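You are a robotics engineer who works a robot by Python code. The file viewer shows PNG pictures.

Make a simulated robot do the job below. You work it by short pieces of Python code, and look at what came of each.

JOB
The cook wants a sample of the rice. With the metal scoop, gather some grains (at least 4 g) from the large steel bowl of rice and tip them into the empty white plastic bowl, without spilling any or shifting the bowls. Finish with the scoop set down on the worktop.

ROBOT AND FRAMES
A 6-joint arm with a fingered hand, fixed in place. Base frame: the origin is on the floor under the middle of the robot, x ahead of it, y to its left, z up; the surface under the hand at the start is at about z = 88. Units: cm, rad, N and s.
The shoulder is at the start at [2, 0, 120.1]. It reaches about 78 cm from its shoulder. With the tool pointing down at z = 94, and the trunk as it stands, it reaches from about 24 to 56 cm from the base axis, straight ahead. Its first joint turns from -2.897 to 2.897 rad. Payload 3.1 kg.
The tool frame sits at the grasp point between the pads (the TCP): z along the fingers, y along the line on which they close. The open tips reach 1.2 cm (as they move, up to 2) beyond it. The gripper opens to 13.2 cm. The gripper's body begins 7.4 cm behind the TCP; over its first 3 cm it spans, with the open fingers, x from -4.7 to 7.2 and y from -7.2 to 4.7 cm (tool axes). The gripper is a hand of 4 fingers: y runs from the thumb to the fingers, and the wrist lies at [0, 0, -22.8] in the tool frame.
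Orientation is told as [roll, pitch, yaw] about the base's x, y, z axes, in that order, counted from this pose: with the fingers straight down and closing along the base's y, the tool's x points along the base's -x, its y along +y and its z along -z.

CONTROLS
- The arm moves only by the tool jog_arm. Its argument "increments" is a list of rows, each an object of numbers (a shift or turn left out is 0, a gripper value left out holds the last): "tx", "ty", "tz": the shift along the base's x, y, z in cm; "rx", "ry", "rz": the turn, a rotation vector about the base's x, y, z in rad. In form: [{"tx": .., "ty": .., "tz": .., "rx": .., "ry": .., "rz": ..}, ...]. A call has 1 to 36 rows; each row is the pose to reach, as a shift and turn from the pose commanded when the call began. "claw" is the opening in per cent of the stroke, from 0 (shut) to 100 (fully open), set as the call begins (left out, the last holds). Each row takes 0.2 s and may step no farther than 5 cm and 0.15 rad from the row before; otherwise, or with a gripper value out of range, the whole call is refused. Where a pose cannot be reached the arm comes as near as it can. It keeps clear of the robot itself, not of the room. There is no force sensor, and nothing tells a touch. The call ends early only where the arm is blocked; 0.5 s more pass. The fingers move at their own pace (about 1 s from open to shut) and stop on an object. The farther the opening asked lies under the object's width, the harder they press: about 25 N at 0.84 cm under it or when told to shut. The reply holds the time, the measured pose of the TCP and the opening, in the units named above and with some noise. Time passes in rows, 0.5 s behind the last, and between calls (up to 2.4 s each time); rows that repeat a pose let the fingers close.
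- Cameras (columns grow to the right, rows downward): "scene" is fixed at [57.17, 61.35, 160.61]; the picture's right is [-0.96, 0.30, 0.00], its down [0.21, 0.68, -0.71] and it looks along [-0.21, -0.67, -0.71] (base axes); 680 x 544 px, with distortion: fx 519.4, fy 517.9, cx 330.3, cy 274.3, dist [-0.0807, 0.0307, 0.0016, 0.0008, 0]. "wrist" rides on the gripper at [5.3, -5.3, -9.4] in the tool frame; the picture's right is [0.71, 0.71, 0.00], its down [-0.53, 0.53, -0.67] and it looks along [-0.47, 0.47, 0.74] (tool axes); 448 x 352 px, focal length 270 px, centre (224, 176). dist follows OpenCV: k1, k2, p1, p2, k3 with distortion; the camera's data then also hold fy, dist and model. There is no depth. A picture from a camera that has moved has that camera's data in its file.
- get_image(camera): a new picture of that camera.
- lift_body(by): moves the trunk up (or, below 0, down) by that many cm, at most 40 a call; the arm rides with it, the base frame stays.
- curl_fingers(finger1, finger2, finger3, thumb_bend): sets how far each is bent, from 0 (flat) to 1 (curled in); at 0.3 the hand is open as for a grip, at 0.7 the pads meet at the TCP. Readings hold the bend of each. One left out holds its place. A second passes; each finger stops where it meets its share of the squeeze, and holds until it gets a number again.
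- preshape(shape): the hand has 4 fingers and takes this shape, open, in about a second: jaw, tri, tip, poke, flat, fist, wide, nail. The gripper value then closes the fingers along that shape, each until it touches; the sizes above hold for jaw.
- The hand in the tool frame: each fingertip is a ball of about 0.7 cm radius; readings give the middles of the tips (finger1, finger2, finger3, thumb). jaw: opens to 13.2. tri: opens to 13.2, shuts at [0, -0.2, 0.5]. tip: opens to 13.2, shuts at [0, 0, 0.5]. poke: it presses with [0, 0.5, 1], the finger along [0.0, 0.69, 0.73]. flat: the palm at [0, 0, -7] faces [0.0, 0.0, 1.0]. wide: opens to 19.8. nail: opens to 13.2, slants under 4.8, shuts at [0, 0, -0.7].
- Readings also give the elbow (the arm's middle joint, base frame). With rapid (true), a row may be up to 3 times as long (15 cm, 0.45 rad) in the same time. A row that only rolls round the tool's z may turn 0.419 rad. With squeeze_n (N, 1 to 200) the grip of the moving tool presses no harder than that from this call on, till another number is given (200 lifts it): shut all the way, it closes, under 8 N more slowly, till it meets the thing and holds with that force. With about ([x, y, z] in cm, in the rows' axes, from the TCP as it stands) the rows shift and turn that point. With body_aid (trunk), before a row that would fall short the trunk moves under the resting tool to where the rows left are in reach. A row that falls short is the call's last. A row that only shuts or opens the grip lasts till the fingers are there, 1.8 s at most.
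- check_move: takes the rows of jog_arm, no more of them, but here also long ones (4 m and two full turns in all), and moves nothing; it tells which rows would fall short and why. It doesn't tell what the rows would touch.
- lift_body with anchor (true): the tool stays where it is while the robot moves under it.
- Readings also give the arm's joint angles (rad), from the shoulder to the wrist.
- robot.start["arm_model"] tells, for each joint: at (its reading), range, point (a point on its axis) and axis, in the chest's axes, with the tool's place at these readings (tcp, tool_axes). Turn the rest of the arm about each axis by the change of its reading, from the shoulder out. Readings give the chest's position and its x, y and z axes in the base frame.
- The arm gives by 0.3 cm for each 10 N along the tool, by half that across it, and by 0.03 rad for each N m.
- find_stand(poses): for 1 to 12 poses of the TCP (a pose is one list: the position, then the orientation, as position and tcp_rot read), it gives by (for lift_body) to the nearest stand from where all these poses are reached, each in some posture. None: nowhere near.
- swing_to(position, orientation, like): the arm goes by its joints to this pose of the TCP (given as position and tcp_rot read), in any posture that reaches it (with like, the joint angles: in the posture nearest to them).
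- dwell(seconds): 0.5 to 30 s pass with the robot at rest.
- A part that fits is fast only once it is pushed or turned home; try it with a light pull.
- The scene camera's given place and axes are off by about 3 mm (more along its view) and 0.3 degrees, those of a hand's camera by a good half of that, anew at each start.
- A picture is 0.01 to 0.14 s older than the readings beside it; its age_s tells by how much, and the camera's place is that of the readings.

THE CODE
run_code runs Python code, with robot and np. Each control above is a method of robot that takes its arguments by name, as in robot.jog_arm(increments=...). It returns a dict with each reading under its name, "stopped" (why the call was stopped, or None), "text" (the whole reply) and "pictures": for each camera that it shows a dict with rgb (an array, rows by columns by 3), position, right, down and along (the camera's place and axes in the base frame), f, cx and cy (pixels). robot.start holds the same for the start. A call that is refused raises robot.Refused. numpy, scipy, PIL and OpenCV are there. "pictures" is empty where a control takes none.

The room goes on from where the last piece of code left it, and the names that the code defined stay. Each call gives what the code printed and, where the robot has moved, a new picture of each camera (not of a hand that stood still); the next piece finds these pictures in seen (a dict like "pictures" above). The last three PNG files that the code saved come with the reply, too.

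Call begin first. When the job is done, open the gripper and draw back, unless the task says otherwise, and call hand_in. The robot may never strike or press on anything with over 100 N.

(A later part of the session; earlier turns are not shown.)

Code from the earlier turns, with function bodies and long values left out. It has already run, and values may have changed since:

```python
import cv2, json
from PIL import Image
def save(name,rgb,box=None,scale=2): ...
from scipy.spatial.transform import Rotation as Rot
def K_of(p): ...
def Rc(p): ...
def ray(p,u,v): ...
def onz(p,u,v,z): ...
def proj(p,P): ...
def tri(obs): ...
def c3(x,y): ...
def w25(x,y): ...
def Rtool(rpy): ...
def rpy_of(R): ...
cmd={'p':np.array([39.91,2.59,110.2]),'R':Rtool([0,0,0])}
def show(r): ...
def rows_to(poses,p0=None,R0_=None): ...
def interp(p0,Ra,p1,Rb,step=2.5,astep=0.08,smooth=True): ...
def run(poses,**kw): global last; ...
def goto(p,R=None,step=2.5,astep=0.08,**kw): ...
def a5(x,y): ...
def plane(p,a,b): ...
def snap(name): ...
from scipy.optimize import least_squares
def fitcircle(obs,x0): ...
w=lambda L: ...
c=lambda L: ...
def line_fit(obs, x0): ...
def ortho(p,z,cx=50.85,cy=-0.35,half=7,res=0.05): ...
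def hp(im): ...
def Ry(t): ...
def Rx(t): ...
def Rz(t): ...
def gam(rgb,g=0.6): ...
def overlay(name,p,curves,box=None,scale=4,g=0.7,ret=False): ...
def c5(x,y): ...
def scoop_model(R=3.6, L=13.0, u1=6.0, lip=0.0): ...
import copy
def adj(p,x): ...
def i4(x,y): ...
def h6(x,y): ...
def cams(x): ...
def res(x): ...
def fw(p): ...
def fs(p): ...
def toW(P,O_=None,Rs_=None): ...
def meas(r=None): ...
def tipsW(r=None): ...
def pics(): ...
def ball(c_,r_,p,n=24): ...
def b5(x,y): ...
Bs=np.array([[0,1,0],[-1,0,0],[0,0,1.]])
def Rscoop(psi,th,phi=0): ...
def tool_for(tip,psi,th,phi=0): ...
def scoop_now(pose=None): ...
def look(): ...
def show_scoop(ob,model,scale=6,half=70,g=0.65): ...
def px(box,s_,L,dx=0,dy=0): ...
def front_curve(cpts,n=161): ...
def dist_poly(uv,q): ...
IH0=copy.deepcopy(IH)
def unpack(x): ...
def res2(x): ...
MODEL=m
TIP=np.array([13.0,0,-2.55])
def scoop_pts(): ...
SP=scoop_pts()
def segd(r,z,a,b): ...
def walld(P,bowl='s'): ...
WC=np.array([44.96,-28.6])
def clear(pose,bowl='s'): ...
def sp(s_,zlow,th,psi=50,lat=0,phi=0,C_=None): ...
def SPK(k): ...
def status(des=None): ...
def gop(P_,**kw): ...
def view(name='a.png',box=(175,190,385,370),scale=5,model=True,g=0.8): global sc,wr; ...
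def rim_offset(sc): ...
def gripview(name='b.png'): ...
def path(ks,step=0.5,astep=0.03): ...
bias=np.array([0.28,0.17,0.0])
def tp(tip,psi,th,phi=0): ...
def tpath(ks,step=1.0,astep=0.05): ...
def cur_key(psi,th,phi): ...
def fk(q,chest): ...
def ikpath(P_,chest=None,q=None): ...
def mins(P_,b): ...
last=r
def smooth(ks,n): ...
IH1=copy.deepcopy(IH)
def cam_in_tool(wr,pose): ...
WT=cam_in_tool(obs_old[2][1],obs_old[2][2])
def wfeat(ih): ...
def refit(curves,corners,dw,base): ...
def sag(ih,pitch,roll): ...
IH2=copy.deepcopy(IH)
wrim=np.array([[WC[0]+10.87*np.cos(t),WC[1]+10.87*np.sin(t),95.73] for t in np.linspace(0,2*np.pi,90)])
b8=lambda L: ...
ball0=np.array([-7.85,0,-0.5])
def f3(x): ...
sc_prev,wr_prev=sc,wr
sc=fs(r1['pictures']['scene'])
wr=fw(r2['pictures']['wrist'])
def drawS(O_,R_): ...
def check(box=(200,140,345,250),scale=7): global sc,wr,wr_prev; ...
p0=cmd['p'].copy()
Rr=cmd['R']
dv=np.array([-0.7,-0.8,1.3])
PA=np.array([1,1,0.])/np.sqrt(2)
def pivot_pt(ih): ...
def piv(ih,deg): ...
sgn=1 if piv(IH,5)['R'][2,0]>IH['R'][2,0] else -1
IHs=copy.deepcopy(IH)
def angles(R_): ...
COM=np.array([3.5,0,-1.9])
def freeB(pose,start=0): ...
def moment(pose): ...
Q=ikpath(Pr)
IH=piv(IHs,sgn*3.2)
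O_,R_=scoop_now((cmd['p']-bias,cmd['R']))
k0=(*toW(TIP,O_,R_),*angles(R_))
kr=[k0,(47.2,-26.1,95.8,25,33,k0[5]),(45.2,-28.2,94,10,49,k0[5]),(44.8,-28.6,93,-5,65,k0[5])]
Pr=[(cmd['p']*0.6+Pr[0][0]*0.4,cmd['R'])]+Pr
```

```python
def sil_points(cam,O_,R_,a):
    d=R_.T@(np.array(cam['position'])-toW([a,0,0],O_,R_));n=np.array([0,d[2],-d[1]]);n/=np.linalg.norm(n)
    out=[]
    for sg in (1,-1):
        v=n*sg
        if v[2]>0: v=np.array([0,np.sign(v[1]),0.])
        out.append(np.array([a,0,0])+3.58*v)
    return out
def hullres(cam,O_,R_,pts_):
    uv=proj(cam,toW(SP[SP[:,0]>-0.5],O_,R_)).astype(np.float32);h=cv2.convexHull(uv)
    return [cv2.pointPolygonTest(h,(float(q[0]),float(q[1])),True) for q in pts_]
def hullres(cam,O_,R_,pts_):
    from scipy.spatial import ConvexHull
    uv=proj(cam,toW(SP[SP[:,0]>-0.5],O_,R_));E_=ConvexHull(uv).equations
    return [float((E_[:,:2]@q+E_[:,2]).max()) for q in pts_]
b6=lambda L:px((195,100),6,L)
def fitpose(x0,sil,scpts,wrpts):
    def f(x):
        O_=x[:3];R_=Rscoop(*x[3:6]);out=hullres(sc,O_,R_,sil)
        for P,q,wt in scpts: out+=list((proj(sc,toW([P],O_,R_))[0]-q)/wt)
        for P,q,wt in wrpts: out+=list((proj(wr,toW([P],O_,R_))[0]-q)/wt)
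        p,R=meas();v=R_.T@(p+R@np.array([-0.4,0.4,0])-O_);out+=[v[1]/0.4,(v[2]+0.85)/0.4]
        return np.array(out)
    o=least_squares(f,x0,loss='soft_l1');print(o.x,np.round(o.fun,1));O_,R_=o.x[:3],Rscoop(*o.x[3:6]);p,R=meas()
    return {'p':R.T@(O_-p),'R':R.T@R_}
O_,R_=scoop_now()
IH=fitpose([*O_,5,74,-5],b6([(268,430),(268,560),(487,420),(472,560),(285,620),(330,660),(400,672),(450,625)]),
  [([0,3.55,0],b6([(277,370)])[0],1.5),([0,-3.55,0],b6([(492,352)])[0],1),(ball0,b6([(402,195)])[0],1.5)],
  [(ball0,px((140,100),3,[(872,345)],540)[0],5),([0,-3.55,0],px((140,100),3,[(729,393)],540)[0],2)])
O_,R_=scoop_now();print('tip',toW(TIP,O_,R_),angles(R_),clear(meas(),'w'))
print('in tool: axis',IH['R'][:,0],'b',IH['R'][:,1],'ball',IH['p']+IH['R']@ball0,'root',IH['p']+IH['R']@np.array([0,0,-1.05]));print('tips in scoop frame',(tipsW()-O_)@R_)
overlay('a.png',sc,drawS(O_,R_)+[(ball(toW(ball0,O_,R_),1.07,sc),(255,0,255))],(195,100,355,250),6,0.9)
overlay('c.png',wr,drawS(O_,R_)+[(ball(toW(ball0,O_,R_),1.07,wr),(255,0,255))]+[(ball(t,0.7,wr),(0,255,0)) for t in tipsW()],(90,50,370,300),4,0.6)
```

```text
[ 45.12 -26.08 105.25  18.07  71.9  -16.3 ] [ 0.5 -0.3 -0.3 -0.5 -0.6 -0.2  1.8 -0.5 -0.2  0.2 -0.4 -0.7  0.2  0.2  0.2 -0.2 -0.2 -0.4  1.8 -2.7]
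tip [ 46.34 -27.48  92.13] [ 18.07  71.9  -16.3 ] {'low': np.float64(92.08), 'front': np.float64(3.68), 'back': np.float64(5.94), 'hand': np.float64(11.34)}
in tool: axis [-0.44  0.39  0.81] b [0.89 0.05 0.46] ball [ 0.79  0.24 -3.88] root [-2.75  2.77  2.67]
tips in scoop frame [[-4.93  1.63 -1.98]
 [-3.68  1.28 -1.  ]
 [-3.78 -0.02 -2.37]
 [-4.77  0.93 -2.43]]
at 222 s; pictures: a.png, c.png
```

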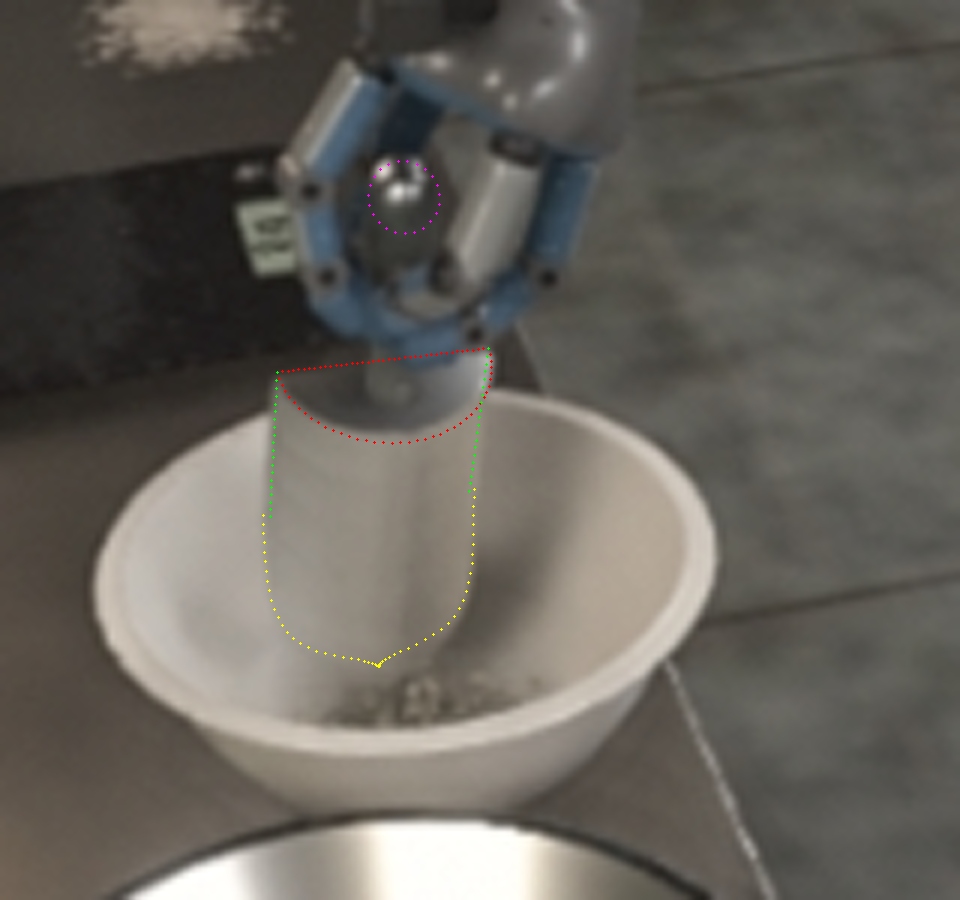

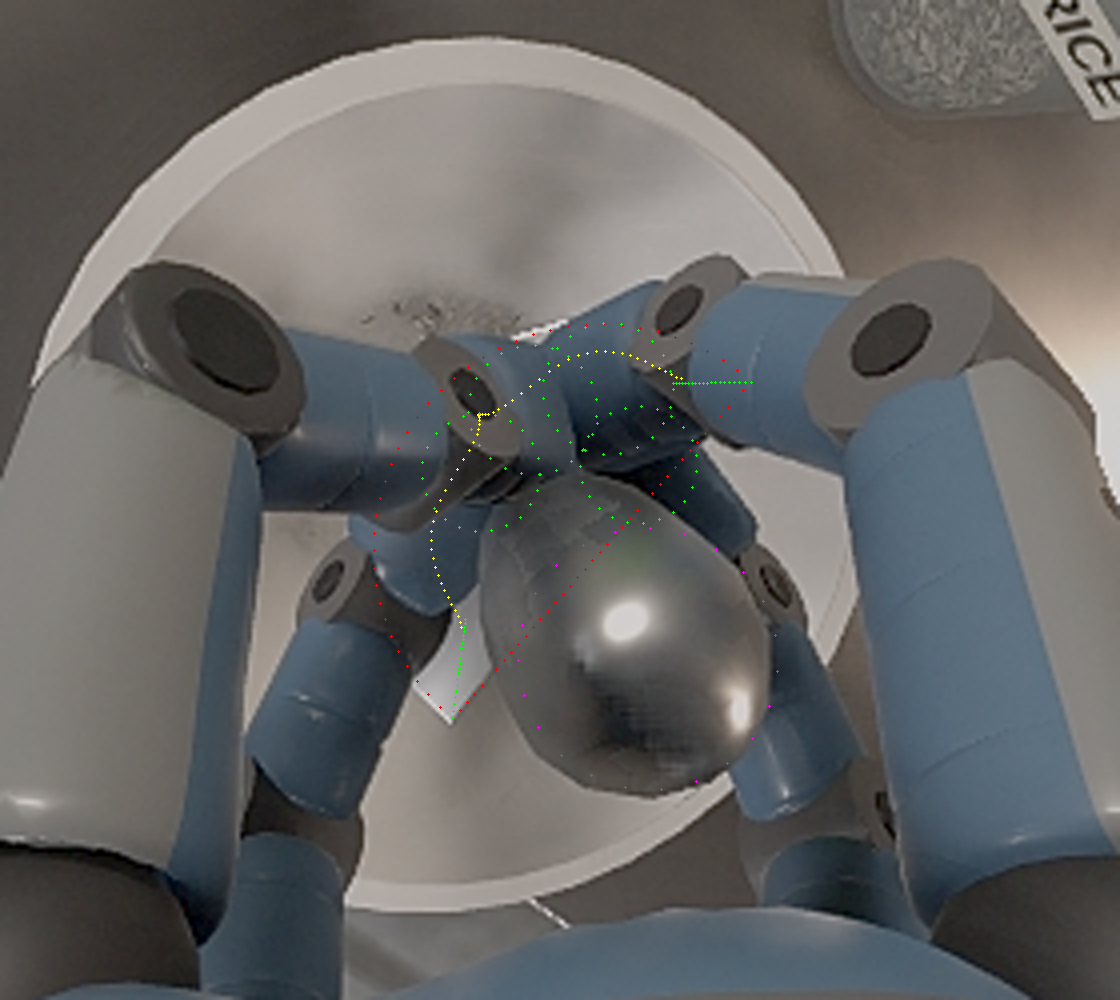

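```python
def rot_between(a,b):
    a=a/np.linalg.norm(a);b=b/np.linalg.norm(b);v=np.cross(a,b);return Rot.from_rotvec(v/np.linalg.norm(v)*np.arctan2(np.linalg.norm(v),a@b)).as_matrix()
def tool_from_scoop(tip,Rs_):
    O_=np.array(tip,float)-Rs_@TIP;Rt=Rs_@IH['R'].T;return (O_-Rt@IH['p']+bias,Rt)
def spath(tip0,Ra,tip1,Rb,step=0.8,astep=0.04):
    return [tool_from_scoop(p,R) for p,R in interp(np.array(tip0,float),Ra,np.array(tip1,float),Rb,step,astep)]
def scoop_cmd():
    O_,R_=scoop_now((cmd['p']-bias,cmd['R']));return toW(TIP,O_,R_),R_
WC=np.array([44.8,-28.6])
t0,Ra=scoop_cmd()
Rb=rot_between(Ra@np.array([1,0.07,-0.2]),np.array([0,0,-1.]))@Ra
P_=spath(t0,Ra,[44.9,-28.7,89.4],Rb);print(len(P_),mins(P_,'w'),clear(P_[-1],'w'),P_[-1][0],ikpath(P_)[-1])
run(P_);check(box=(195,100,355,250),scale=6)
w1=wr;f1=np.array(last['fingertips'])
r=robot.dwell(seconds=2.0);last=r;show(r);check(box=(195,100,355,250),scale=6)
```

```text
7 {'front': 0.96, 'back': 4.82, 'hand': 10.47} {'low': np.float64(89.36), 'front': np.float64(0.96), 'back': np.float64(4.82), 'hand': np.float64(10.47)} [ 47.3  -25.33 106.46] [0.69 0.7  0.89 0.43 1.38 0.81 0.  ]
{'time_s': 224.4, 'stopped': None, 'position': [47.09, -25.67, 106.48], 'tcp_rot': [-0.221, 0.412, 3.126], 'grip_width': 0.01, 'joint angles': [0.703, 0.684, 0.0, 0.909, 0.44, 1.384, 0.789], 'bend': [0.68, 0.69, 0.68, 0.7]}
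[[0.94, -0.05, 0.56], [0.07, 0.72, 0.58], [-0.85, -0.03, 0.55], [-0.02, -0.74, 0.62]]
{'time_s': 227.8, 'stopped': None, 'position': [47.09, -25.66, 106.48], 'tcp_rot': [-0.221, 0.412, 3.126], 'grip_width': 0.0, 'joint angles': [0.703, 0.684, 0.0, 0.909, 0.44, 1.384, 0.789], 'bend': [0.7, 0.71, 0.7, 0.7]}
[[0.63, 0.06, 0.54], [0.03, 0.49, 0.56], [-0.63, -0.02, 0.61], [0.1, -0.38, 0.48]]
at 228 s; pictures: scene, wrist, b.png, c.png
```

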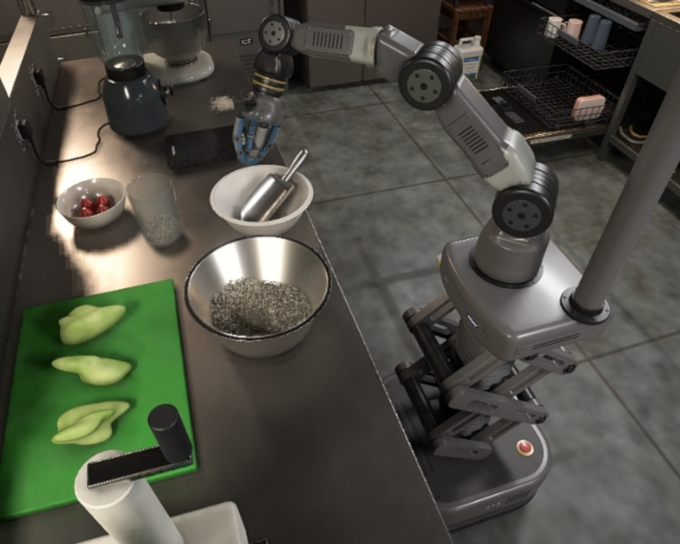

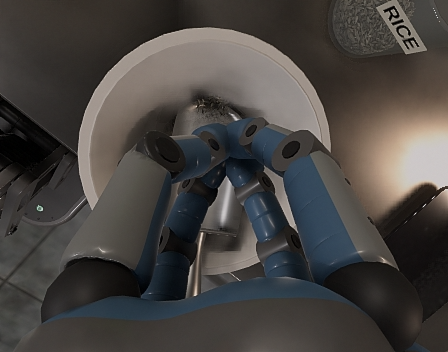

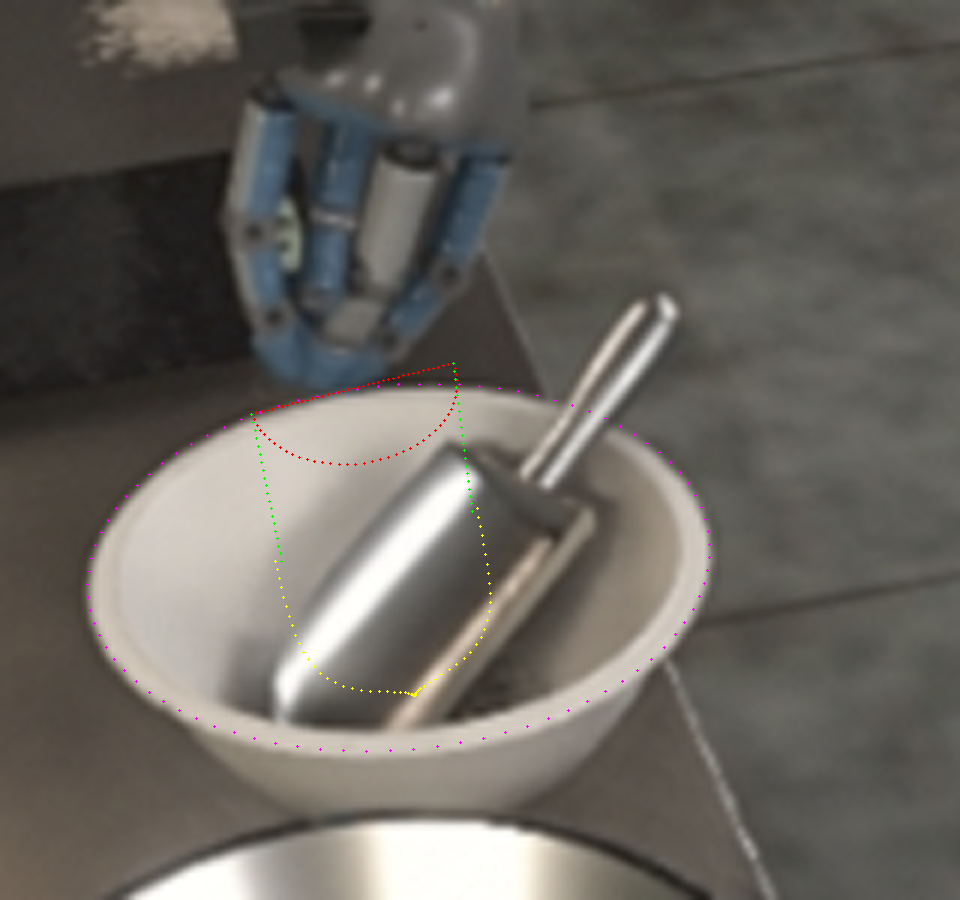

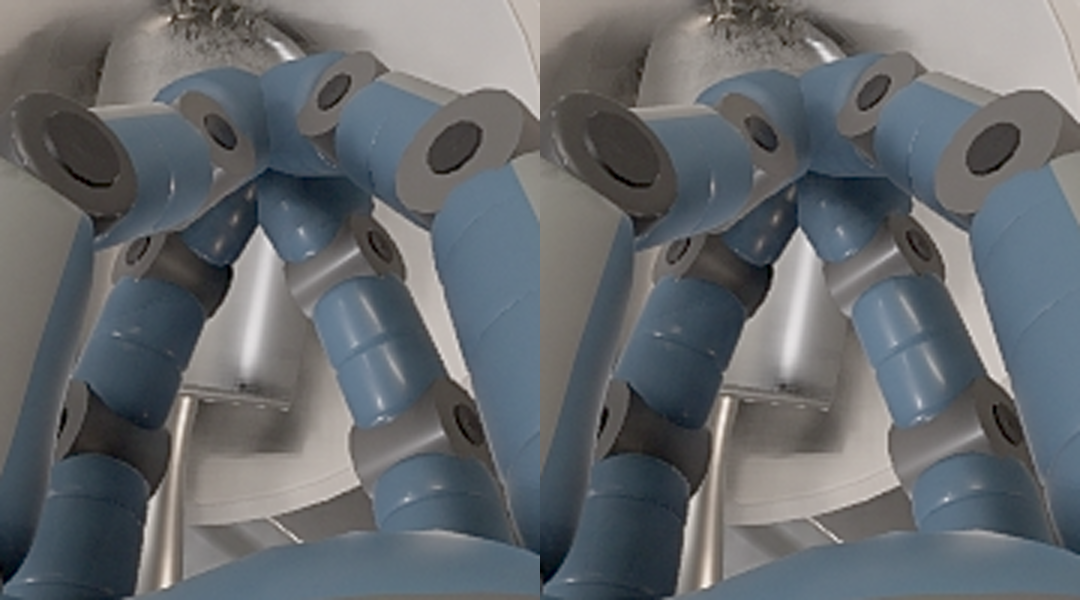

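```python
goto([44,-25,113],Rtool([0,0,np.pi]),step=2)
r=robot.preshape(shape='wide');last=r;show(r)
sc,wr=pics();U={'a':wr};save('a.png',gam(wr['rgb'],0.75),None,2.5)
goto([42,-33,110],Rtool([0,0,np.pi]),step=2)
sc,wr=pics();U['b']=wr;save('b.png',gam(wr['rgb'],0.75),None,2.5)
```

```text
!! None 2.9559093355514077 time_s: 229.4
position: [44.85, -25.25, 110.18]
tcp_rot: [-0.092, 0.171, -3.135]
grip_width: 0.0
shape: jaw
bend: [0.7, 0.71, 0.7, 0.7]
fingertips: [[0.63, 0.06, 0.54], [0.03, 0.49, 0.56], [-0.63, -0.02, 0.61], [0.1, -0.38, 0.48]]
joint angles: [0.614, 0.935, 0.0, 0.222, 0.185, 1.89, 1.007]
elbow: [21.67, -13.98, 118.77]
out of reach, approached as far as the arm can: row 6 (row 6: the arm is stretched; short by 1.4 cm and 0.087 rad)
joints allow a turn about the tool's z of: [1.92, -4.014]
trunk travel left (down, up): [-17.5, 21.1]
chest position: [0.07, 0.06, 105.01]
chest axes: [[1.0, 0.0, -0.0011], [0.0, 1.0, 0.0], [0.0011, 0.0, 1.0]]
{'time_s': 229.4, 'stopped': None, 'position': [44.85, -25.25, 110.18], 'tcp_rot': [-0.092, 0.171, -3.135], 'grip_width': 0.0, 'joint angles': [0.614, 0.935, 0.0, 0.222, 0.185, 1.89, 1.007], 'bend': [0.7, 0.71, 0.7, 0.7]}
{'time_s': 230.5, 'stopped': None, 'position': [44.87, -25.2, 110.2], 'tcp_rot': [-0.092, 0.171, -3.135], 'grip_width': 19.25, 'joint angles': [0.614, 0.935, 0.0, 0.222, 0.185, 1.89, 1.007], 'bend': [0.0, 0.0, 0.0, 0.24]}
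!! None 6.793084719035969 time_s: 231.7
position: [44.44, -26.68, 109.5]
tcp_rot: [-0.094, 0.171, -3.135]
grip_width: 19.53
shape: wide
bend: [0.0, 0.0, 0.0, 0.02]
fingertips: [[10.36, -0.01, -1.67], [-0.01, 10.3, -1.71], [-10.38, -0.02, -1.67], [-0.02, -10.45, -1.85]]
joint angles: [0.644, 0.946, 0.0, 0.232, 0.187, 1.876, 0.976]
elbow: [21.12, -14.4, 118.46]
out of reach, approached as far as the arm can: row 3 (row 3: the arm is stretched; short by 1.8 cm and 0.0 rad)
joints allow a turn about the tool's z of: [1.92, -3.84]
trunk travel left (down, up): [-17.5, 21.1]
chest position: [0.09, 0.03, 105.04]
chest axes: [[1.0, 0.0, -0.0014], [0.0, 1.0, 0.0003], [0.0014, -0.0003, 1.0]]
{'time_s': 231.7, 'stopped': None, 'position': [44.44, -26.68, 109.5], 'tcp_rot': [-0.094, 0.171, -3.135], 'grip_width': 19.53, 'joint angles': [0.644, 0.946, 0.0, 0.232, 0.187, 1.876, 0.976], 'bend': [0.0, 0.0, 0.0, 0.02]}
at 232 s; pictures: scene, wrist, a.png, b.png
```

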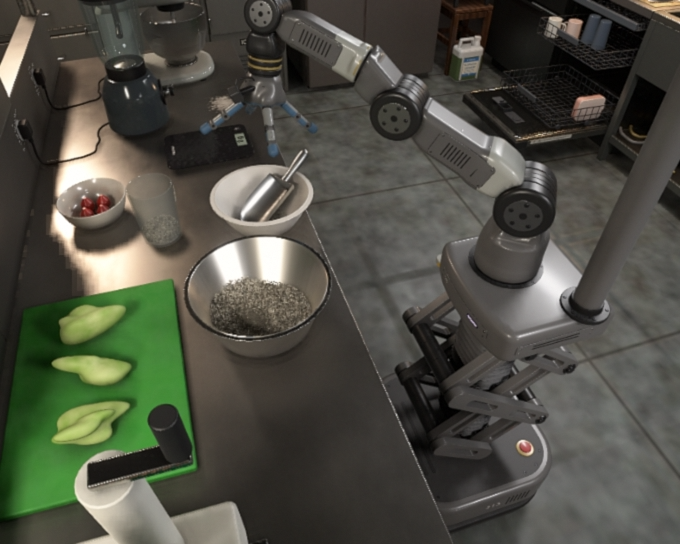

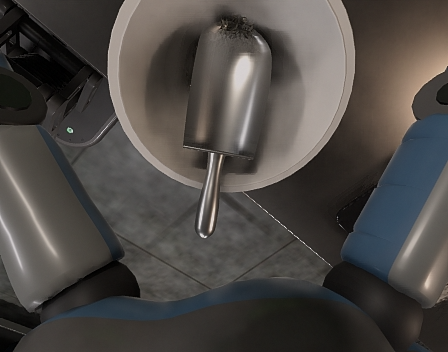

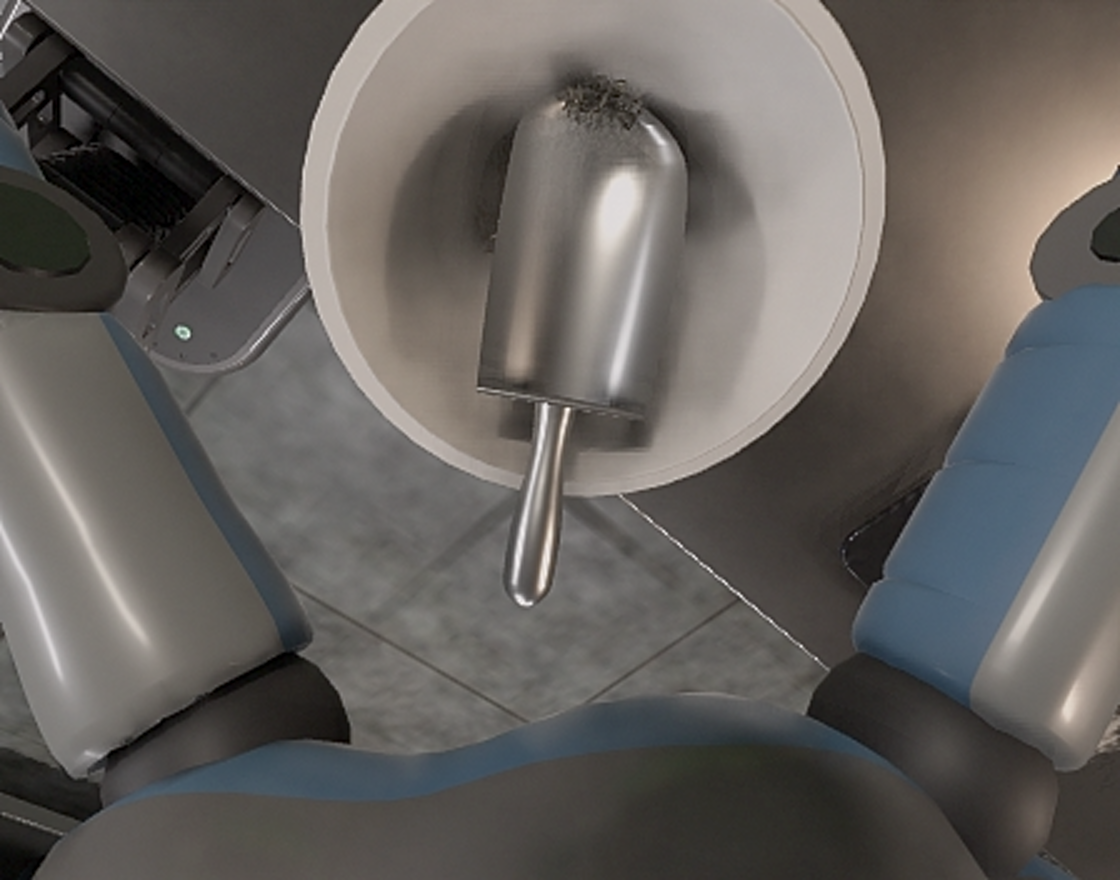

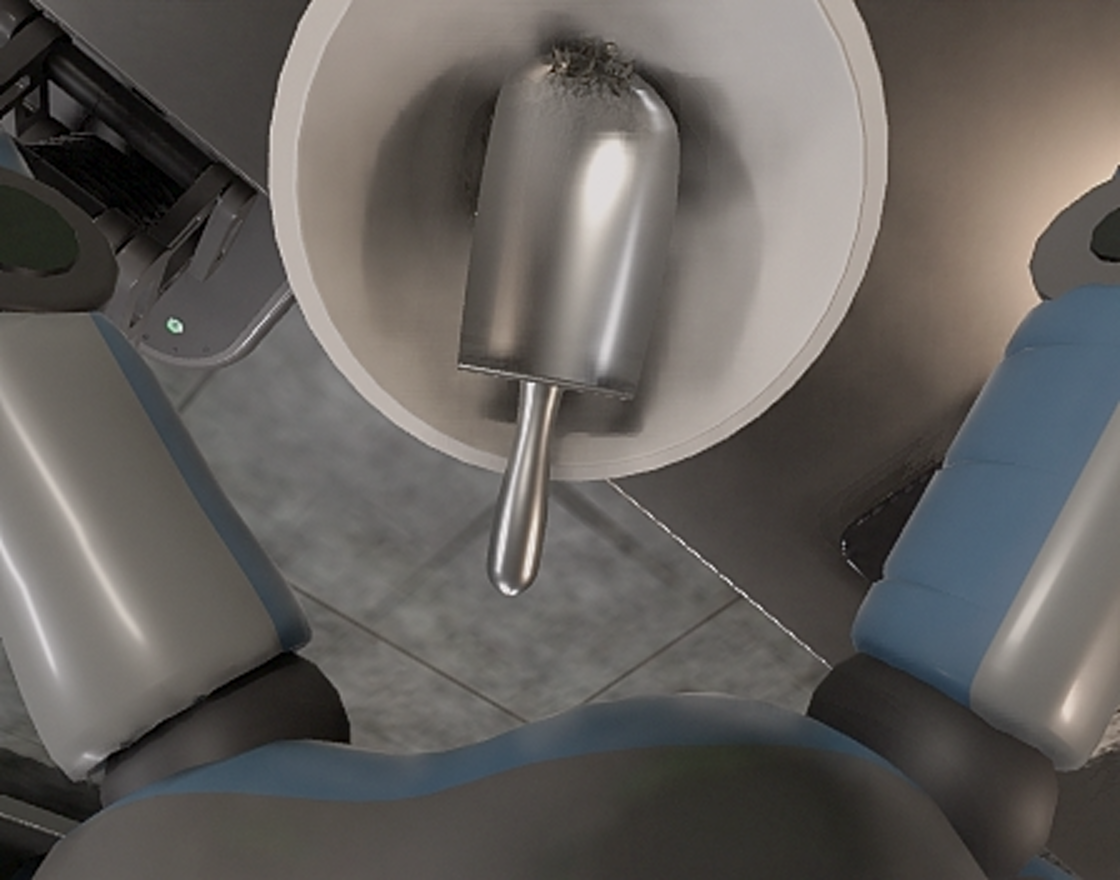

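```python
r=robot.lift_body(by=7,anchor=True);last=r;show(r);print(r['chest position'])
cmd['p']=np.array(r['position'])+bias;cmd['R']=Rtool(r['tcp_rot'])
goto([42,-26,110],Rtool([0,0,np.pi]),step=1.5)
sc,wr=pics();U['c']=wr
Ua,Ub=U['a'],U['b']
def f4(x):
    O_=x[:3];R_=Rscoop(*x[3:6]);out=[]
    for cam,P,q in [(Ua,[0,3.55,0],w25(478,388)),(Ua,[0,-3.55,0],w25(643,415)),(Ua,ball0,w25(526,580)),(Ub,[0,3.55,0],w25(459,366)),(Ub,[0,-3.55,0],w25(634,396)),(Ub,ball0,w25(512,568)),
       (sc,[0,3.55,0],b6([(597,513)])[0]),(sc,[0,-3.55,0],b6([(452,443)])[0]),(sc,ball0,b6([(656,314)])[0])]:
        out+=list(proj(cam,toW([P],O_,R_))[0]-q)
    out+=hullres(Ua,O_,R_,w([(500,220),(520,125),(685,170),(670,280)]))+hullres(Ub,O_,R_,w([(478,200),(500,95),(678,130),(662,250)]))
    return np.array(out)
o4=least_squares(f4,[40,-33,96,135,22,0],loss='soft_l1');print(o4.x,np.round(o4.fun,1))
Ob,Rb_=o4.x[:3],Rscoop(*o4.x[3:6]);print('tip',toW(TIP,Ob,Rb_),'ball',toW(ball0,Ob,Rb_))
HAX=np.linspace([0,0,-1.07],[-7.85,0,-0.55],20)
cur=drawS(Ob,Rb_)+[(toW(HAX,Ob,Rb_),(255,0,255))]
overlay('a.png',sc,cur,(195,120,335,250),7,0.9);overlay('b.png',wr,cur,None,2.5,0.7)
```

```text
{'time_s': 232.8, 'stopped': None, 'position': [44.5, -26.67, 109.64], 'tcp_rot': [-0.092, 0.173, -3.135], 'grip_width': 19.55, 'joint angles': [0.644, 1.054, 0.0, 0.033, 0.192, 1.962, 0.993], 'bend': [0.0, 0.0, 0.0, 0.02]}
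[0.23, 0.02, 105.81]
!! None 1.4073379125142647 time_s: 234.0
position: [43.27, -26.59, 109.86]
tcp_rot: [-0.045, 0.09, -3.136]
grip_width: 19.56
shape: wide
bend: [0.0, 0.0, 0.0, 0.02]
fingertips: [[10.36, -0.01, -1.67], [-0.04, 10.41, -1.69], [-10.42, 0.0, -1.73], [0.01, -10.44, -1.83]]
joint angles: [0.616, 1.04, 0.0, 0.042, 0.099, 2.009, 0.991]
elbow: [22.42, -14.91, 117.05]
out of reach, approached as far as the arm can: row 3 (row 3: joint 3, 5 at its end (1 is at the shoulder); short by 0.6 cm and 0.035 rad)
joints allow a turn about the tool's z of: [1.92, -4.014]
trunk travel left (down, up): [-18.3, 20.2]
chest position: [0.24, 0.03, 105.8]
chest axes: [[1.0, 0.0, -0.0013], [0.0, 1.0, 0.0], [0.0013, 0.0, 1.0]]
{'time_s': 234.0, 'stopped': None, 'position': [43.27, -26.59, 109.86], 'tcp_rot': [-0.045, 0.09, -3.136], 'grip_width': 19.56, 'joint angles': [0.616, 1.04, 0.0, 0.042, 0.099, 2.009, 0.991], 'bend': [0.0, 0.0, 0.0, 0.02]}
[ 40.01 -31.15  96.35 123.14  23.67   0.99] [-1.  -0.6  0.2 -0.   0.8 -0.6 -1.2  0.2 -0.3  0.6  0.1  0.5 -0.7 -0.  -0.5 -0.7 -0.1  1.9  0.1 -0.4 -0.2 -0.2  1.   0.2  1.1 -0.2]
tip [ 49.15 -25.23  88.8 ] ball [ 33.82 -35.19  99.05]
at 234 s; pictures: scene, wrist, a.png, b.png
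```

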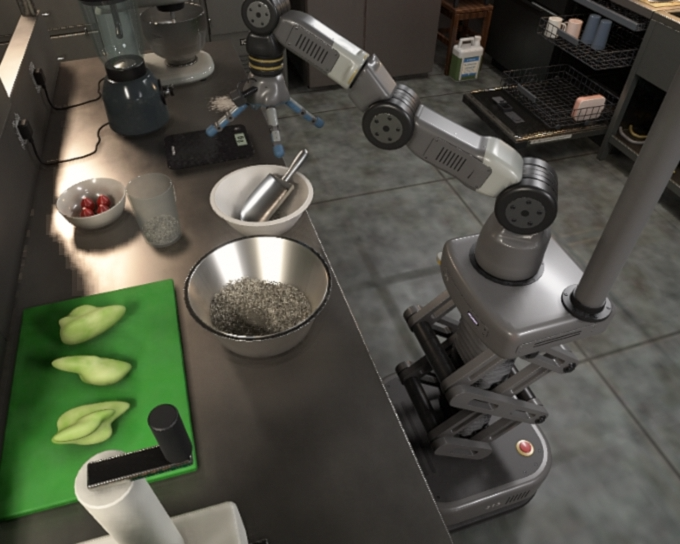

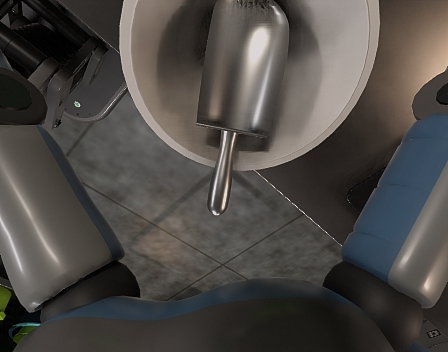

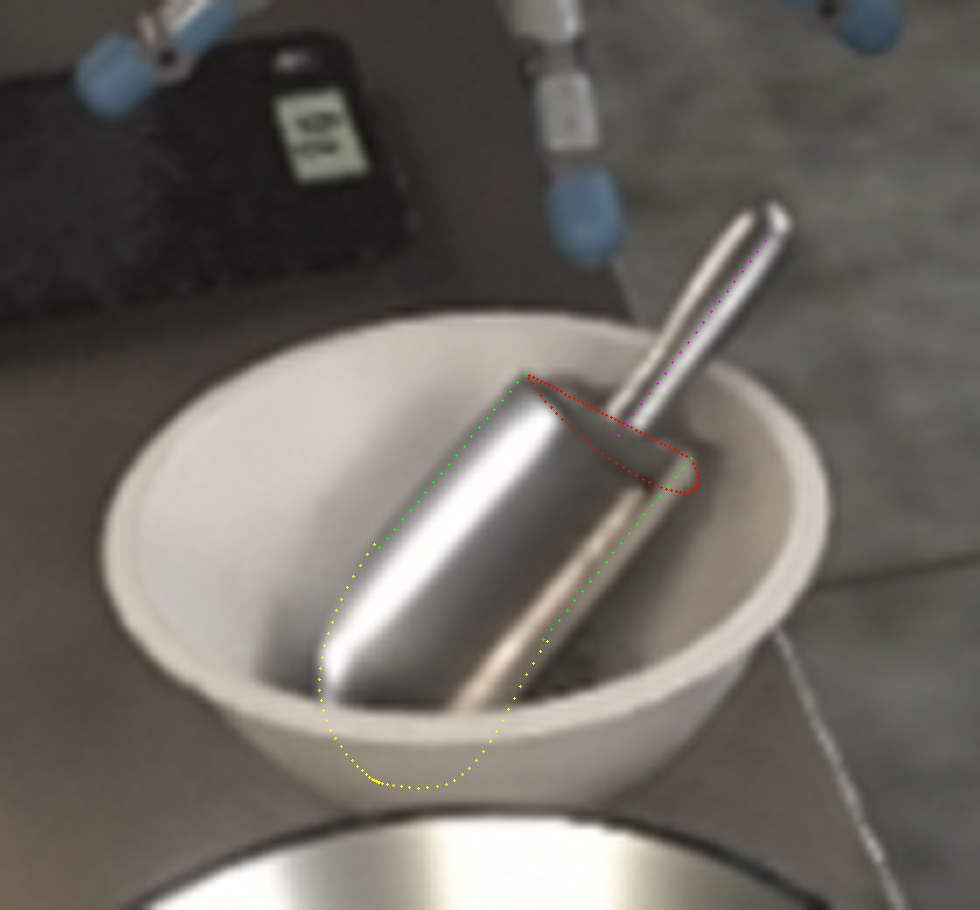

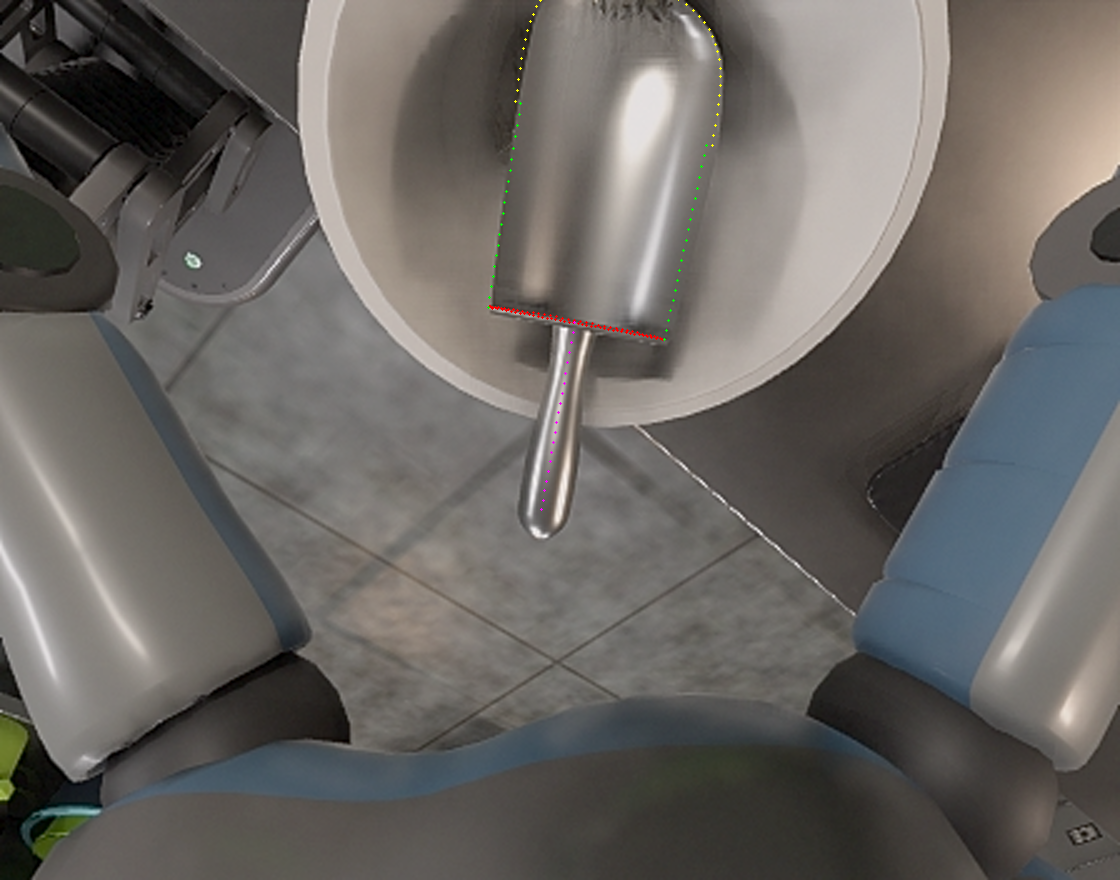

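```python
def run(poses,**kw):
    global last
    for i in range(0,len(poses),36):
        ch=poses[i:i+36]
        r=robot.jog_arm(increments=rows_to(ch),**kw); last=r
        cmd['p'],cmd['R']=np.array(ch[-1][0],float),ch[-1][1]
        e=np.linalg.norm(np.array(r['position'])-cmd['p'])
        if r['stopped'] or e>0.9 or 'out of reach' in r['text']:
            print('!!',r['stopped'],e,r['text']);cmd['p']=np.array(r['position'])+bias;cmd['R']=Rtool(r['tcp_rot']);raise RuntimeError('fell short')
    show(r); return r
r=robot.lift_body(by=8);last=r;show(r);print(r['chest position'])
cmd['p']=np.array(r['position'])+bias;cmd['R']=Rtool(r['tcp_rot'])
def hax_c(a): return -1.05-a*0.064
for nm,ih in (('first',IH0),('t=77',IH1),('t=180',IH2)):
    print(nm,[ih['p']+ih['R']@np.array([a,0,hax_c(a)]) for a in (-3.3,-6.0)])
def on_plane(cam,q,n,d):
    o,r_=ray(cam,*q);return o+r_*(d-o@n)/(r_@n)
print('claw44 f1 PIP',on_plane(WT,w25(918,272),np.array([0,1,0.]),-0.85),'DIP',on_plane(WT,w25(787,207),np.array([0,1,0.]),-0.75))
print('claw44 th PIP',on_plane(WT,w25(217,262),np.array([1,0,0.]),0.85),'DIP',on_plane(WT,w25(380,244),np.array([1,0,0.]),0.75))
print('shut f1 PIP',on_plane(WT,w25(840,305),np.array([0,1,0.]),-0.85),'DIP',on_plane(WT,w25(717,257),np.array([0,1,0.]),-0.75))
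print('shut th PIP',on_plane(WT,w25(318,308),np.array([1,0,0.]),0.85),'DIP',on_plane(WT,w25(462,308),np.array([1,0,0.]),0.75))
```

```text
{'time_s': 235.5, 'stopped': None, 'position': [43.27, -26.51, 117.7], 'tcp_rot': [-0.045, 0.09, -3.135], 'grip_width': 19.56, 'joint angles': [0.614, 1.047, 0.0, 0.033, 0.099, 2.011, 0.993], 'bend': [0.0, 0.0, 0.0, 0.02]}
[0.13, -0.02, 113.86]
first [array([-0.9 ,  1.04,  0.07]), array([ 1.08, -0.8 ,  0.16])]
t=77 [array([-0.76,  1.07,  0.01]), array([ 1.2 , -0.8 ,  0.03])]
t=180 [array([-0.69,  0.92,  0.08]), array([ 1.26, -0.95, -0.07])]
claw44 f1 PIP [ 5.44 -0.85 -4.05] DIP [ 4.78 -0.75 -1.37]
claw44 th PIP [ 0.85 -5.37 -3.79] DIP [ 0.75 -4.06 -1.35]
shut f1 PIP [ 4.74 -0.85 -3.8 ] DIP [ 3.73 -0.75 -1.24]
shut th PIP [ 0.85 -4.4  -3.46] DIP [ 0.75 -2.68 -1.32]
at 236 s; pictures: scene, wrist
```

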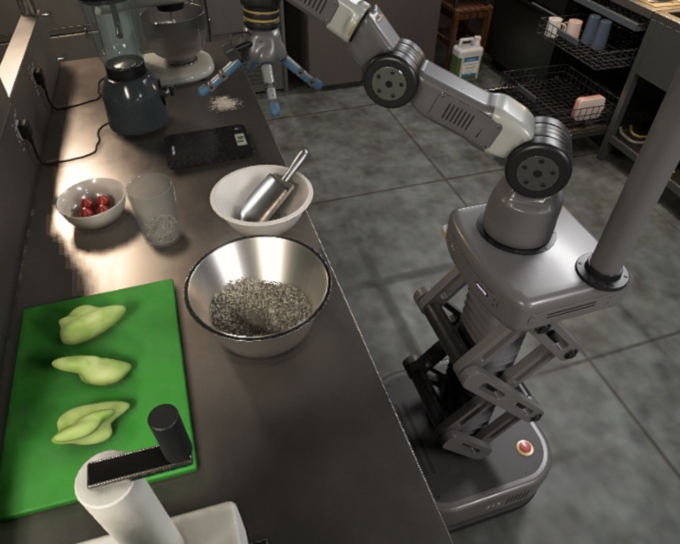

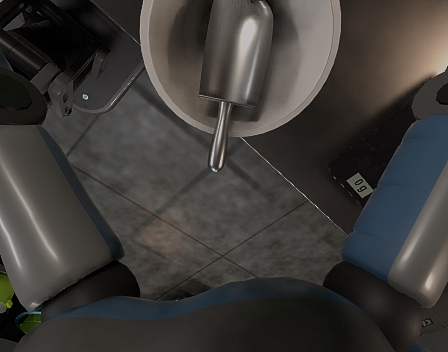

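```python
def grasp_for(O_,R_,a=-5.1,extra=10,side=18,depth=0.40):
    h=R_@np.array([1,0,-0.064]);h/=np.linalg.norm(h)
    b=R_[:,1];up=np.cross(h,b)
    sd=np.radians(side);e=np.radians(extra)
    n0=up*np.cos(sd)+b*np.sin(sd);n=n0*np.cos(e)+h*np.sin(e);fwd=h*np.cos(e)-n0*np.sin(e)
    z=-n;lat=np.cross(fwd,z)   # (1,1,0)/sqrt2 in the tool
    X=(lat-fwd)/np.sqrt(2);Y=(lat+fwd)/np.sqrt(2);Rt=np.c_[X,Y,z]
    assert np.linalg.det(Rt)>0.99
    return toW([a,0,hax_c(a)],O_,R_)-z*depth,Rt
def finger_spheres(rho):
    out=[]
    for d in np.array([[1,0,0],[0,1,0],[-1,0,0],[0,-1,0.]]):
        J=[(rho,0.48,0.8),(rho+1.25,-1.33,0.9),(rho*0.42+4.0,-3.9,1.05),(3.6,-7.8,1.2)]
        for a,b in zip(J[:-1],J[1:]):
            for t in np.linspace(0,1,5):
                q=np.array(a)*(1-t)+np.array(b)*t;out.append((d*q[0]+[0,0,q[1]],q[2]))
    return out
BW=np.array([[0,b_,c_] for b_ in np.linspace(-3.6,3.6,19) for c_ in np.linspace(0,-3.5,8) if b_**2+c_**2<=13.1])
def fclear(pose,O_,R_,rho,bowl='w'):
    p,R=pose;F_=finger_spheres(rho);C_=np.array([p+R@c_ for c_,_ in F_]);rr=np.array([x_[1] for x_ in F_])
    dS=lambda P:(np.linalg.norm(C_[:,None]-toW(P,O_,R_)[None],axis=2).min(1)-rr).min()
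    return dict(bowl=round(float((walld(C_,bowl)-rr).min()),2),backwall=round(float(dS(BW)),2),handle=round(float(dS(SP[SP[:,0]<-0.5])),2),low=round(float((C_[:,2]-rr).min()),2))
Gp=grasp_for(Ob,Rb_);print(Gp[0],rpy_of(Gp[1]),'wrist',Gp[0]-22.8*Gp[1][:,2])
for rho in (3.5,3.2,2.0): print(rho,fclear(Gp,Ob,Rb_,rho))
hdir=Rb_[:,0];appr=-Gp[1][:,2]-0.35*hdir;appr/=np.linalg.norm(appr);print('approach',appr)
for d in (8,5,3,2,1): print(d,fclear((Gp[0]+appr*d,Gp[1]),Ob,Rb_,3.4))
P_=interp(cmd['p'],cmd['R'],np.array([38,-28,114.]),Rtool([0,0,2.2]),2.5,0.14)
Pm=[(np.array([37,-28,113.]),Rtool([0,0,y])) for y in np.linspace(np.pi,2*np.pi-0.3,25)]
print(ikpath([(np.array([37,-28,113.]),Rtool([0,0,np.pi]))]+Pm+interp(Pm[-1][0],Pm[-1][1],Gp[0]+appr*8,Gp[1])+[(Gp[0],Gp[1])],q=np.array([0.6,0.7,0,0.7,0.05,1.7,0.99]))[[0,12,25,-2,-1]])
```

```text
[ 35.99 -33.63  98.04] [-0.7   0.22 -0.24] wrist [ 43.11 -20.26 115.08]
3.5 {'bowl': -0.16, 'backwall': 0.14, 'handle': 0.7, 'low': 94.68}
3.2 {'bowl': -0.17, 'backwall': 0.22, 'handle': 0.55, 'low': 94.87}
2.0 {'bowl': -0.08, 'backwall': 0.61, 'handle': -0.12, 'low': 95.62}
approach [0.04 0.42 0.91]
8 {'bowl': 6.36, 'backwall': 5.92, 'handle': 5.9, 'low': 102.0}
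5 {'bowl': 3.7, 'backwall': 3.47, 'handle': 3.3, 'low': 99.28}
3 {'bowl': 1.94, 'backwall': 1.94, 'handle': 1.81, 'low': 97.47}
2 {'bowl': 1.1, 'backwall': 1.22, 'handle': 1.14, 'low': 96.56}
1 {'bowl': 0.34, 'backwall': 0.66, 'handle': 0.81, 'low': 95.65}
[[ 0.67  0.56  1.11 -0.    1.46  0.9   0.  ]
 [ 0.67  0.56  1.12 -0.    1.46 -0.4   0.  ]
 [ 0.67  0.56  1.12 -0.    1.46 -1.94  0.  ]
 [ 0.38  0.68  1.43 -0.77  1.24 -1.46  0.  ]
 [ 0.46  0.85  1.41 -0.84  1.1  -1.38  0.  ]]
at 236 s; pictures: none, as the robot has not moved
```

```python
for a in (-4.8,-5.1,-5.5,-5.9):
  for side in (0,6,12):
    for extra in (8,11):
        g=grasp_for(Ob,Rb_,a,extra,side);wv=g[0]-22.8*g[1][:,2]
        print(a,side,extra,fclear(g,Ob,Rb_,3.2),fclear(g,Ob,Rb_,2.5)['bowl'],fclear(g,Ob,Rb_,1.9)['bowl'],round(np.hypot(*wv[:2]),1))
print('white now',fitcircle([(Ua,w([(301,215),(330,335),(420,445),(570,497),(720,465),(840,345),(886,190),(860,65),(345,45)])),(Ub,w([(269,160),(300,300),(400,425),(570,480),(720,440),(840,310),(888,150)])),(sc,px((195,120),7,[(102,545),(830,505),(490,311),(430,742)]))],[45,-28.6,95.7,10.9]))
```

```text
-4.8 0 8 {'bowl': 0.51, 'backwall': 0.48, 'handle': 0.61, 'low': 95.39} 0.42 0.41 53.8
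-4.8 0 11 {'bowl': 0.41, 'backwall': 0.3, 'handle': 0.64, 'low': 95.3} 0.33 0.34 54.3
-4.8 6 8 {'bowl': 0.35, 'backwall': 0.31, 'handle': 0.62, 'low': 95.18} 0.27 0.28 51.7
-4.8 6 11 {'bowl': 0.26, 'backwall': 0.16, 'handle': 0.64, 'low': 95.09} 0.19 0.21 52.2
-4.8 12 8 {'bowl': 0.21, 'backwall': 0.19, 'handle': 0.64, 'low': 94.98} 0.15 0.16 49.5
-4.8 12 11 {'bowl': 0.12, 'backwall': -0.03, 'handle': 0.65, 'low': 94.89} 0.07 0.09 50.1
-5.1 0 8 {'bowl': 0.33, 'backwall': 0.73, 'handle': 0.48, 'low': 95.53} 0.31 0.39 53.7
-5.1 0 11 {'bowl': 0.22, 'backwall': 0.56, 'handle': 0.5, 'low': 95.44} 0.22 0.32 54.2
-5.1 6 8 {'bowl': 0.17, 'backwall': 0.59, 'handle': 0.48, 'low': 95.32} 0.15 0.25 51.6
-5.1 6 11 {'bowl': 0.07, 'backwall': 0.41, 'handle': 0.5, 'low': 95.23} 0.06 0.19 52.1
-5.1 12 8 {'bowl': 0.02, 'backwall': 0.43, 'handle': 0.51, 'low': 95.12} -0.01 0.12 49.4
-5.1 12 11 {'bowl': -0.07, 'backwall': 0.23, 'handle': 0.51, 'low': 95.03} -0.09 0.06 49.9
-5.5 0 8 {'bowl': 0.17, 'backwall': 1.09, 'handle': 0.39, 'low': 95.71} 0.28 0.47 53.5
-5.5 0 11 {'bowl': 0.05, 'backwall': 0.93, 'handle': 0.41, 'low': 95.62} 0.2 0.41 54.0
-5.5 6 8 {'bowl': -0.04, 'backwall': 0.95, 'handle': 0.4, 'low': 95.51} 0.11 0.34 51.4
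-5.5 6 11 {'bowl': -0.15, 'backwall': 0.74, 'handle': 0.41, 'low': 95.41} 0.02 0.29 51.9
-5.5 12 8 {'bowl': -0.22, 'backwall': 0.79, 'handle': 0.43, 'low': 95.31} -0.06 0.22 49.2
-5.5 12 11 {'bowl': -0.32, 'backwall': 0.59, 'handle': 0.43, 'low': 95.22} -0.14 0.17 49.8
-5.9 0 8 {'bowl': 0.15, 'backwall': 1.46, 'handle': 0.44, 'low': 95.9} 0.39 0.64 53.4
-5.9 0 11 {'bowl': 0.04, 'backwall': 1.28, 'handle': 0.46, 'low': 95.81} 0.32 0.59 53.8
-5.9 6 8 {'bowl': -0.07, 'backwall': 1.3, 'handle': 0.45, 'low': 95.69} 0.23 0.52 51.2
-5.9 6 11 {'bowl': -0.18, 'backwall': 1.09, 'handle': 0.45, 'low': 95.6} 0.16 0.47 51.7
-5.9 12 8 {'bowl': -0.29, 'backwall': 1.16, 'handle': 0.47, 'low': 95.49} 0.07 0.4 49.1
-5.9 12 11 {'bowl': -0.39, 'backwall': 0.96, 'handle': 0.47, 'low': 95.4} 0.0 0.35 49.6
white now (array([ 44.97, -28.11,  95.89,  10.78]), array([ 0.  , -0.03,  0.06,  0.15,  0.28, -0.02,  0.01, -0.04,  0.06, -0.02, -0.13, -0.12, -0.11, -0.1 , -0.31, -0.01,  0.12,  0.03,  0.12,  0.06]))
at 236 s; pictures: none, as the robot has not moved
```

```python
WC=np.array([44.95,-28.25])
Gp=grasp_for(Ob,Rb_,-4.7,9,5);print(fclear(Gp,Ob,Rb_,3.2),fclear(Gp,Ob,Rb_,1.9))
appr=-Gp[1][:,2]-0.3*hdir;appr/=np.linalg.norm(appr)
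goto([37,-28,113],Rtool([0,0,np.pi]),step=2)
r=robot.preshape(shape='jaw');last=r
run([(cmd['p'],Rtool([0,0,y])) for y in np.linspace(np.pi,1.5*np.pi,13)[1:]],claw=60)
goto([36,-34,106],Rtool([0,0,1.5*np.pi]),step=2)
sc,wr=pics();U['d']=wr
overlay('a.png',wr,cur,None,2.5,0.7)
goto(Gp[0]+appr*6+bias,Gp[1],step=2,astep=0.12,claw=39)
print('err',meas()[0]-(Gp[0]+appr*6))
sc,wr=pics();U['e']=wr
overlay('b.png',wr,cur+[(ball(t,0.7,wr),(0,255,0)) for t in tipsW()],None,2.5,0.7)
overlay('c.png',sc,cur+[(ball(t,0.7,sc),(0,255,0)) for t in tipsW()],(215,100,345,230),7,0.9)
```

```text
{'bowl': 0.18, 'backwall': 0.19, 'handle': 0.68, 'low': 95.14} {'bowl': 0.13, 'backwall': 0.9, 'handle': -0.54, 'low': 95.77}
!! None 7.6064314892070115 time_s: 236.0
position: [43.0, -26.63, 117.47]
tcp_rot: [-0.045, 0.09, -3.136]
grip_width: 19.56
shape: wide
bend: [0.0, 0.0, 0.0, 0.02]
fingertips: [[10.36, -0.01, -1.67], [-0.04, 10.41, -1.69], [-10.42, 0.0, -1.73], [0.01, -10.44, -1.83]]
joint angles: [0.62, 1.056, 0.0, 0.017, 0.101, 2.018, 0.99]
elbow: [22.7, -14.76, 124.4]
out of reach, approached as far as the arm can: row 1 (row 1: joint 3, 5 at its end (1 is at the shoulder); short by 0.3 cm and 0.0 rad)
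joints allow a turn about the tool's z of: [1.92, -3.84]
trunk travel left (down, up): [-26.3, 12.2]
chest position: [0.11, -0.02, 113.84]
chest axes: [[1.0, 0.0, -0.0013], [0.0, 1.0, 0.0001], [0.0013, -0.0001, 1.0]]
Traceback (most recent call last):
  File "code61", line 4, in <module>
    goto([37,-28,113],Rtool([0,0,np.pi]),step=2)
    ~~~~^^^^^^^^^^^^^^^^^^^^^^^^^^^^^^^^^^^^^^^^
  File "code3", line 36, in goto
    return run(interp(cmd['p'],cmd['R'],np.array(p,float),R,step,astep),**kw)
  File "code58", line 9, in run
    print('!!',r['stopped'],e,r['text']);cmd['p']=np.array(r['position'])+bias;cmd['R']=Rtool(r['tcp_rot']);raise RuntimeError('fell short')
                                                                                                            ^^^^^^^^^^^^^^^^^^^^^^^^^^^^^^^^
RuntimeError: fell short
at 236 s; pictures: scene, wrist
```

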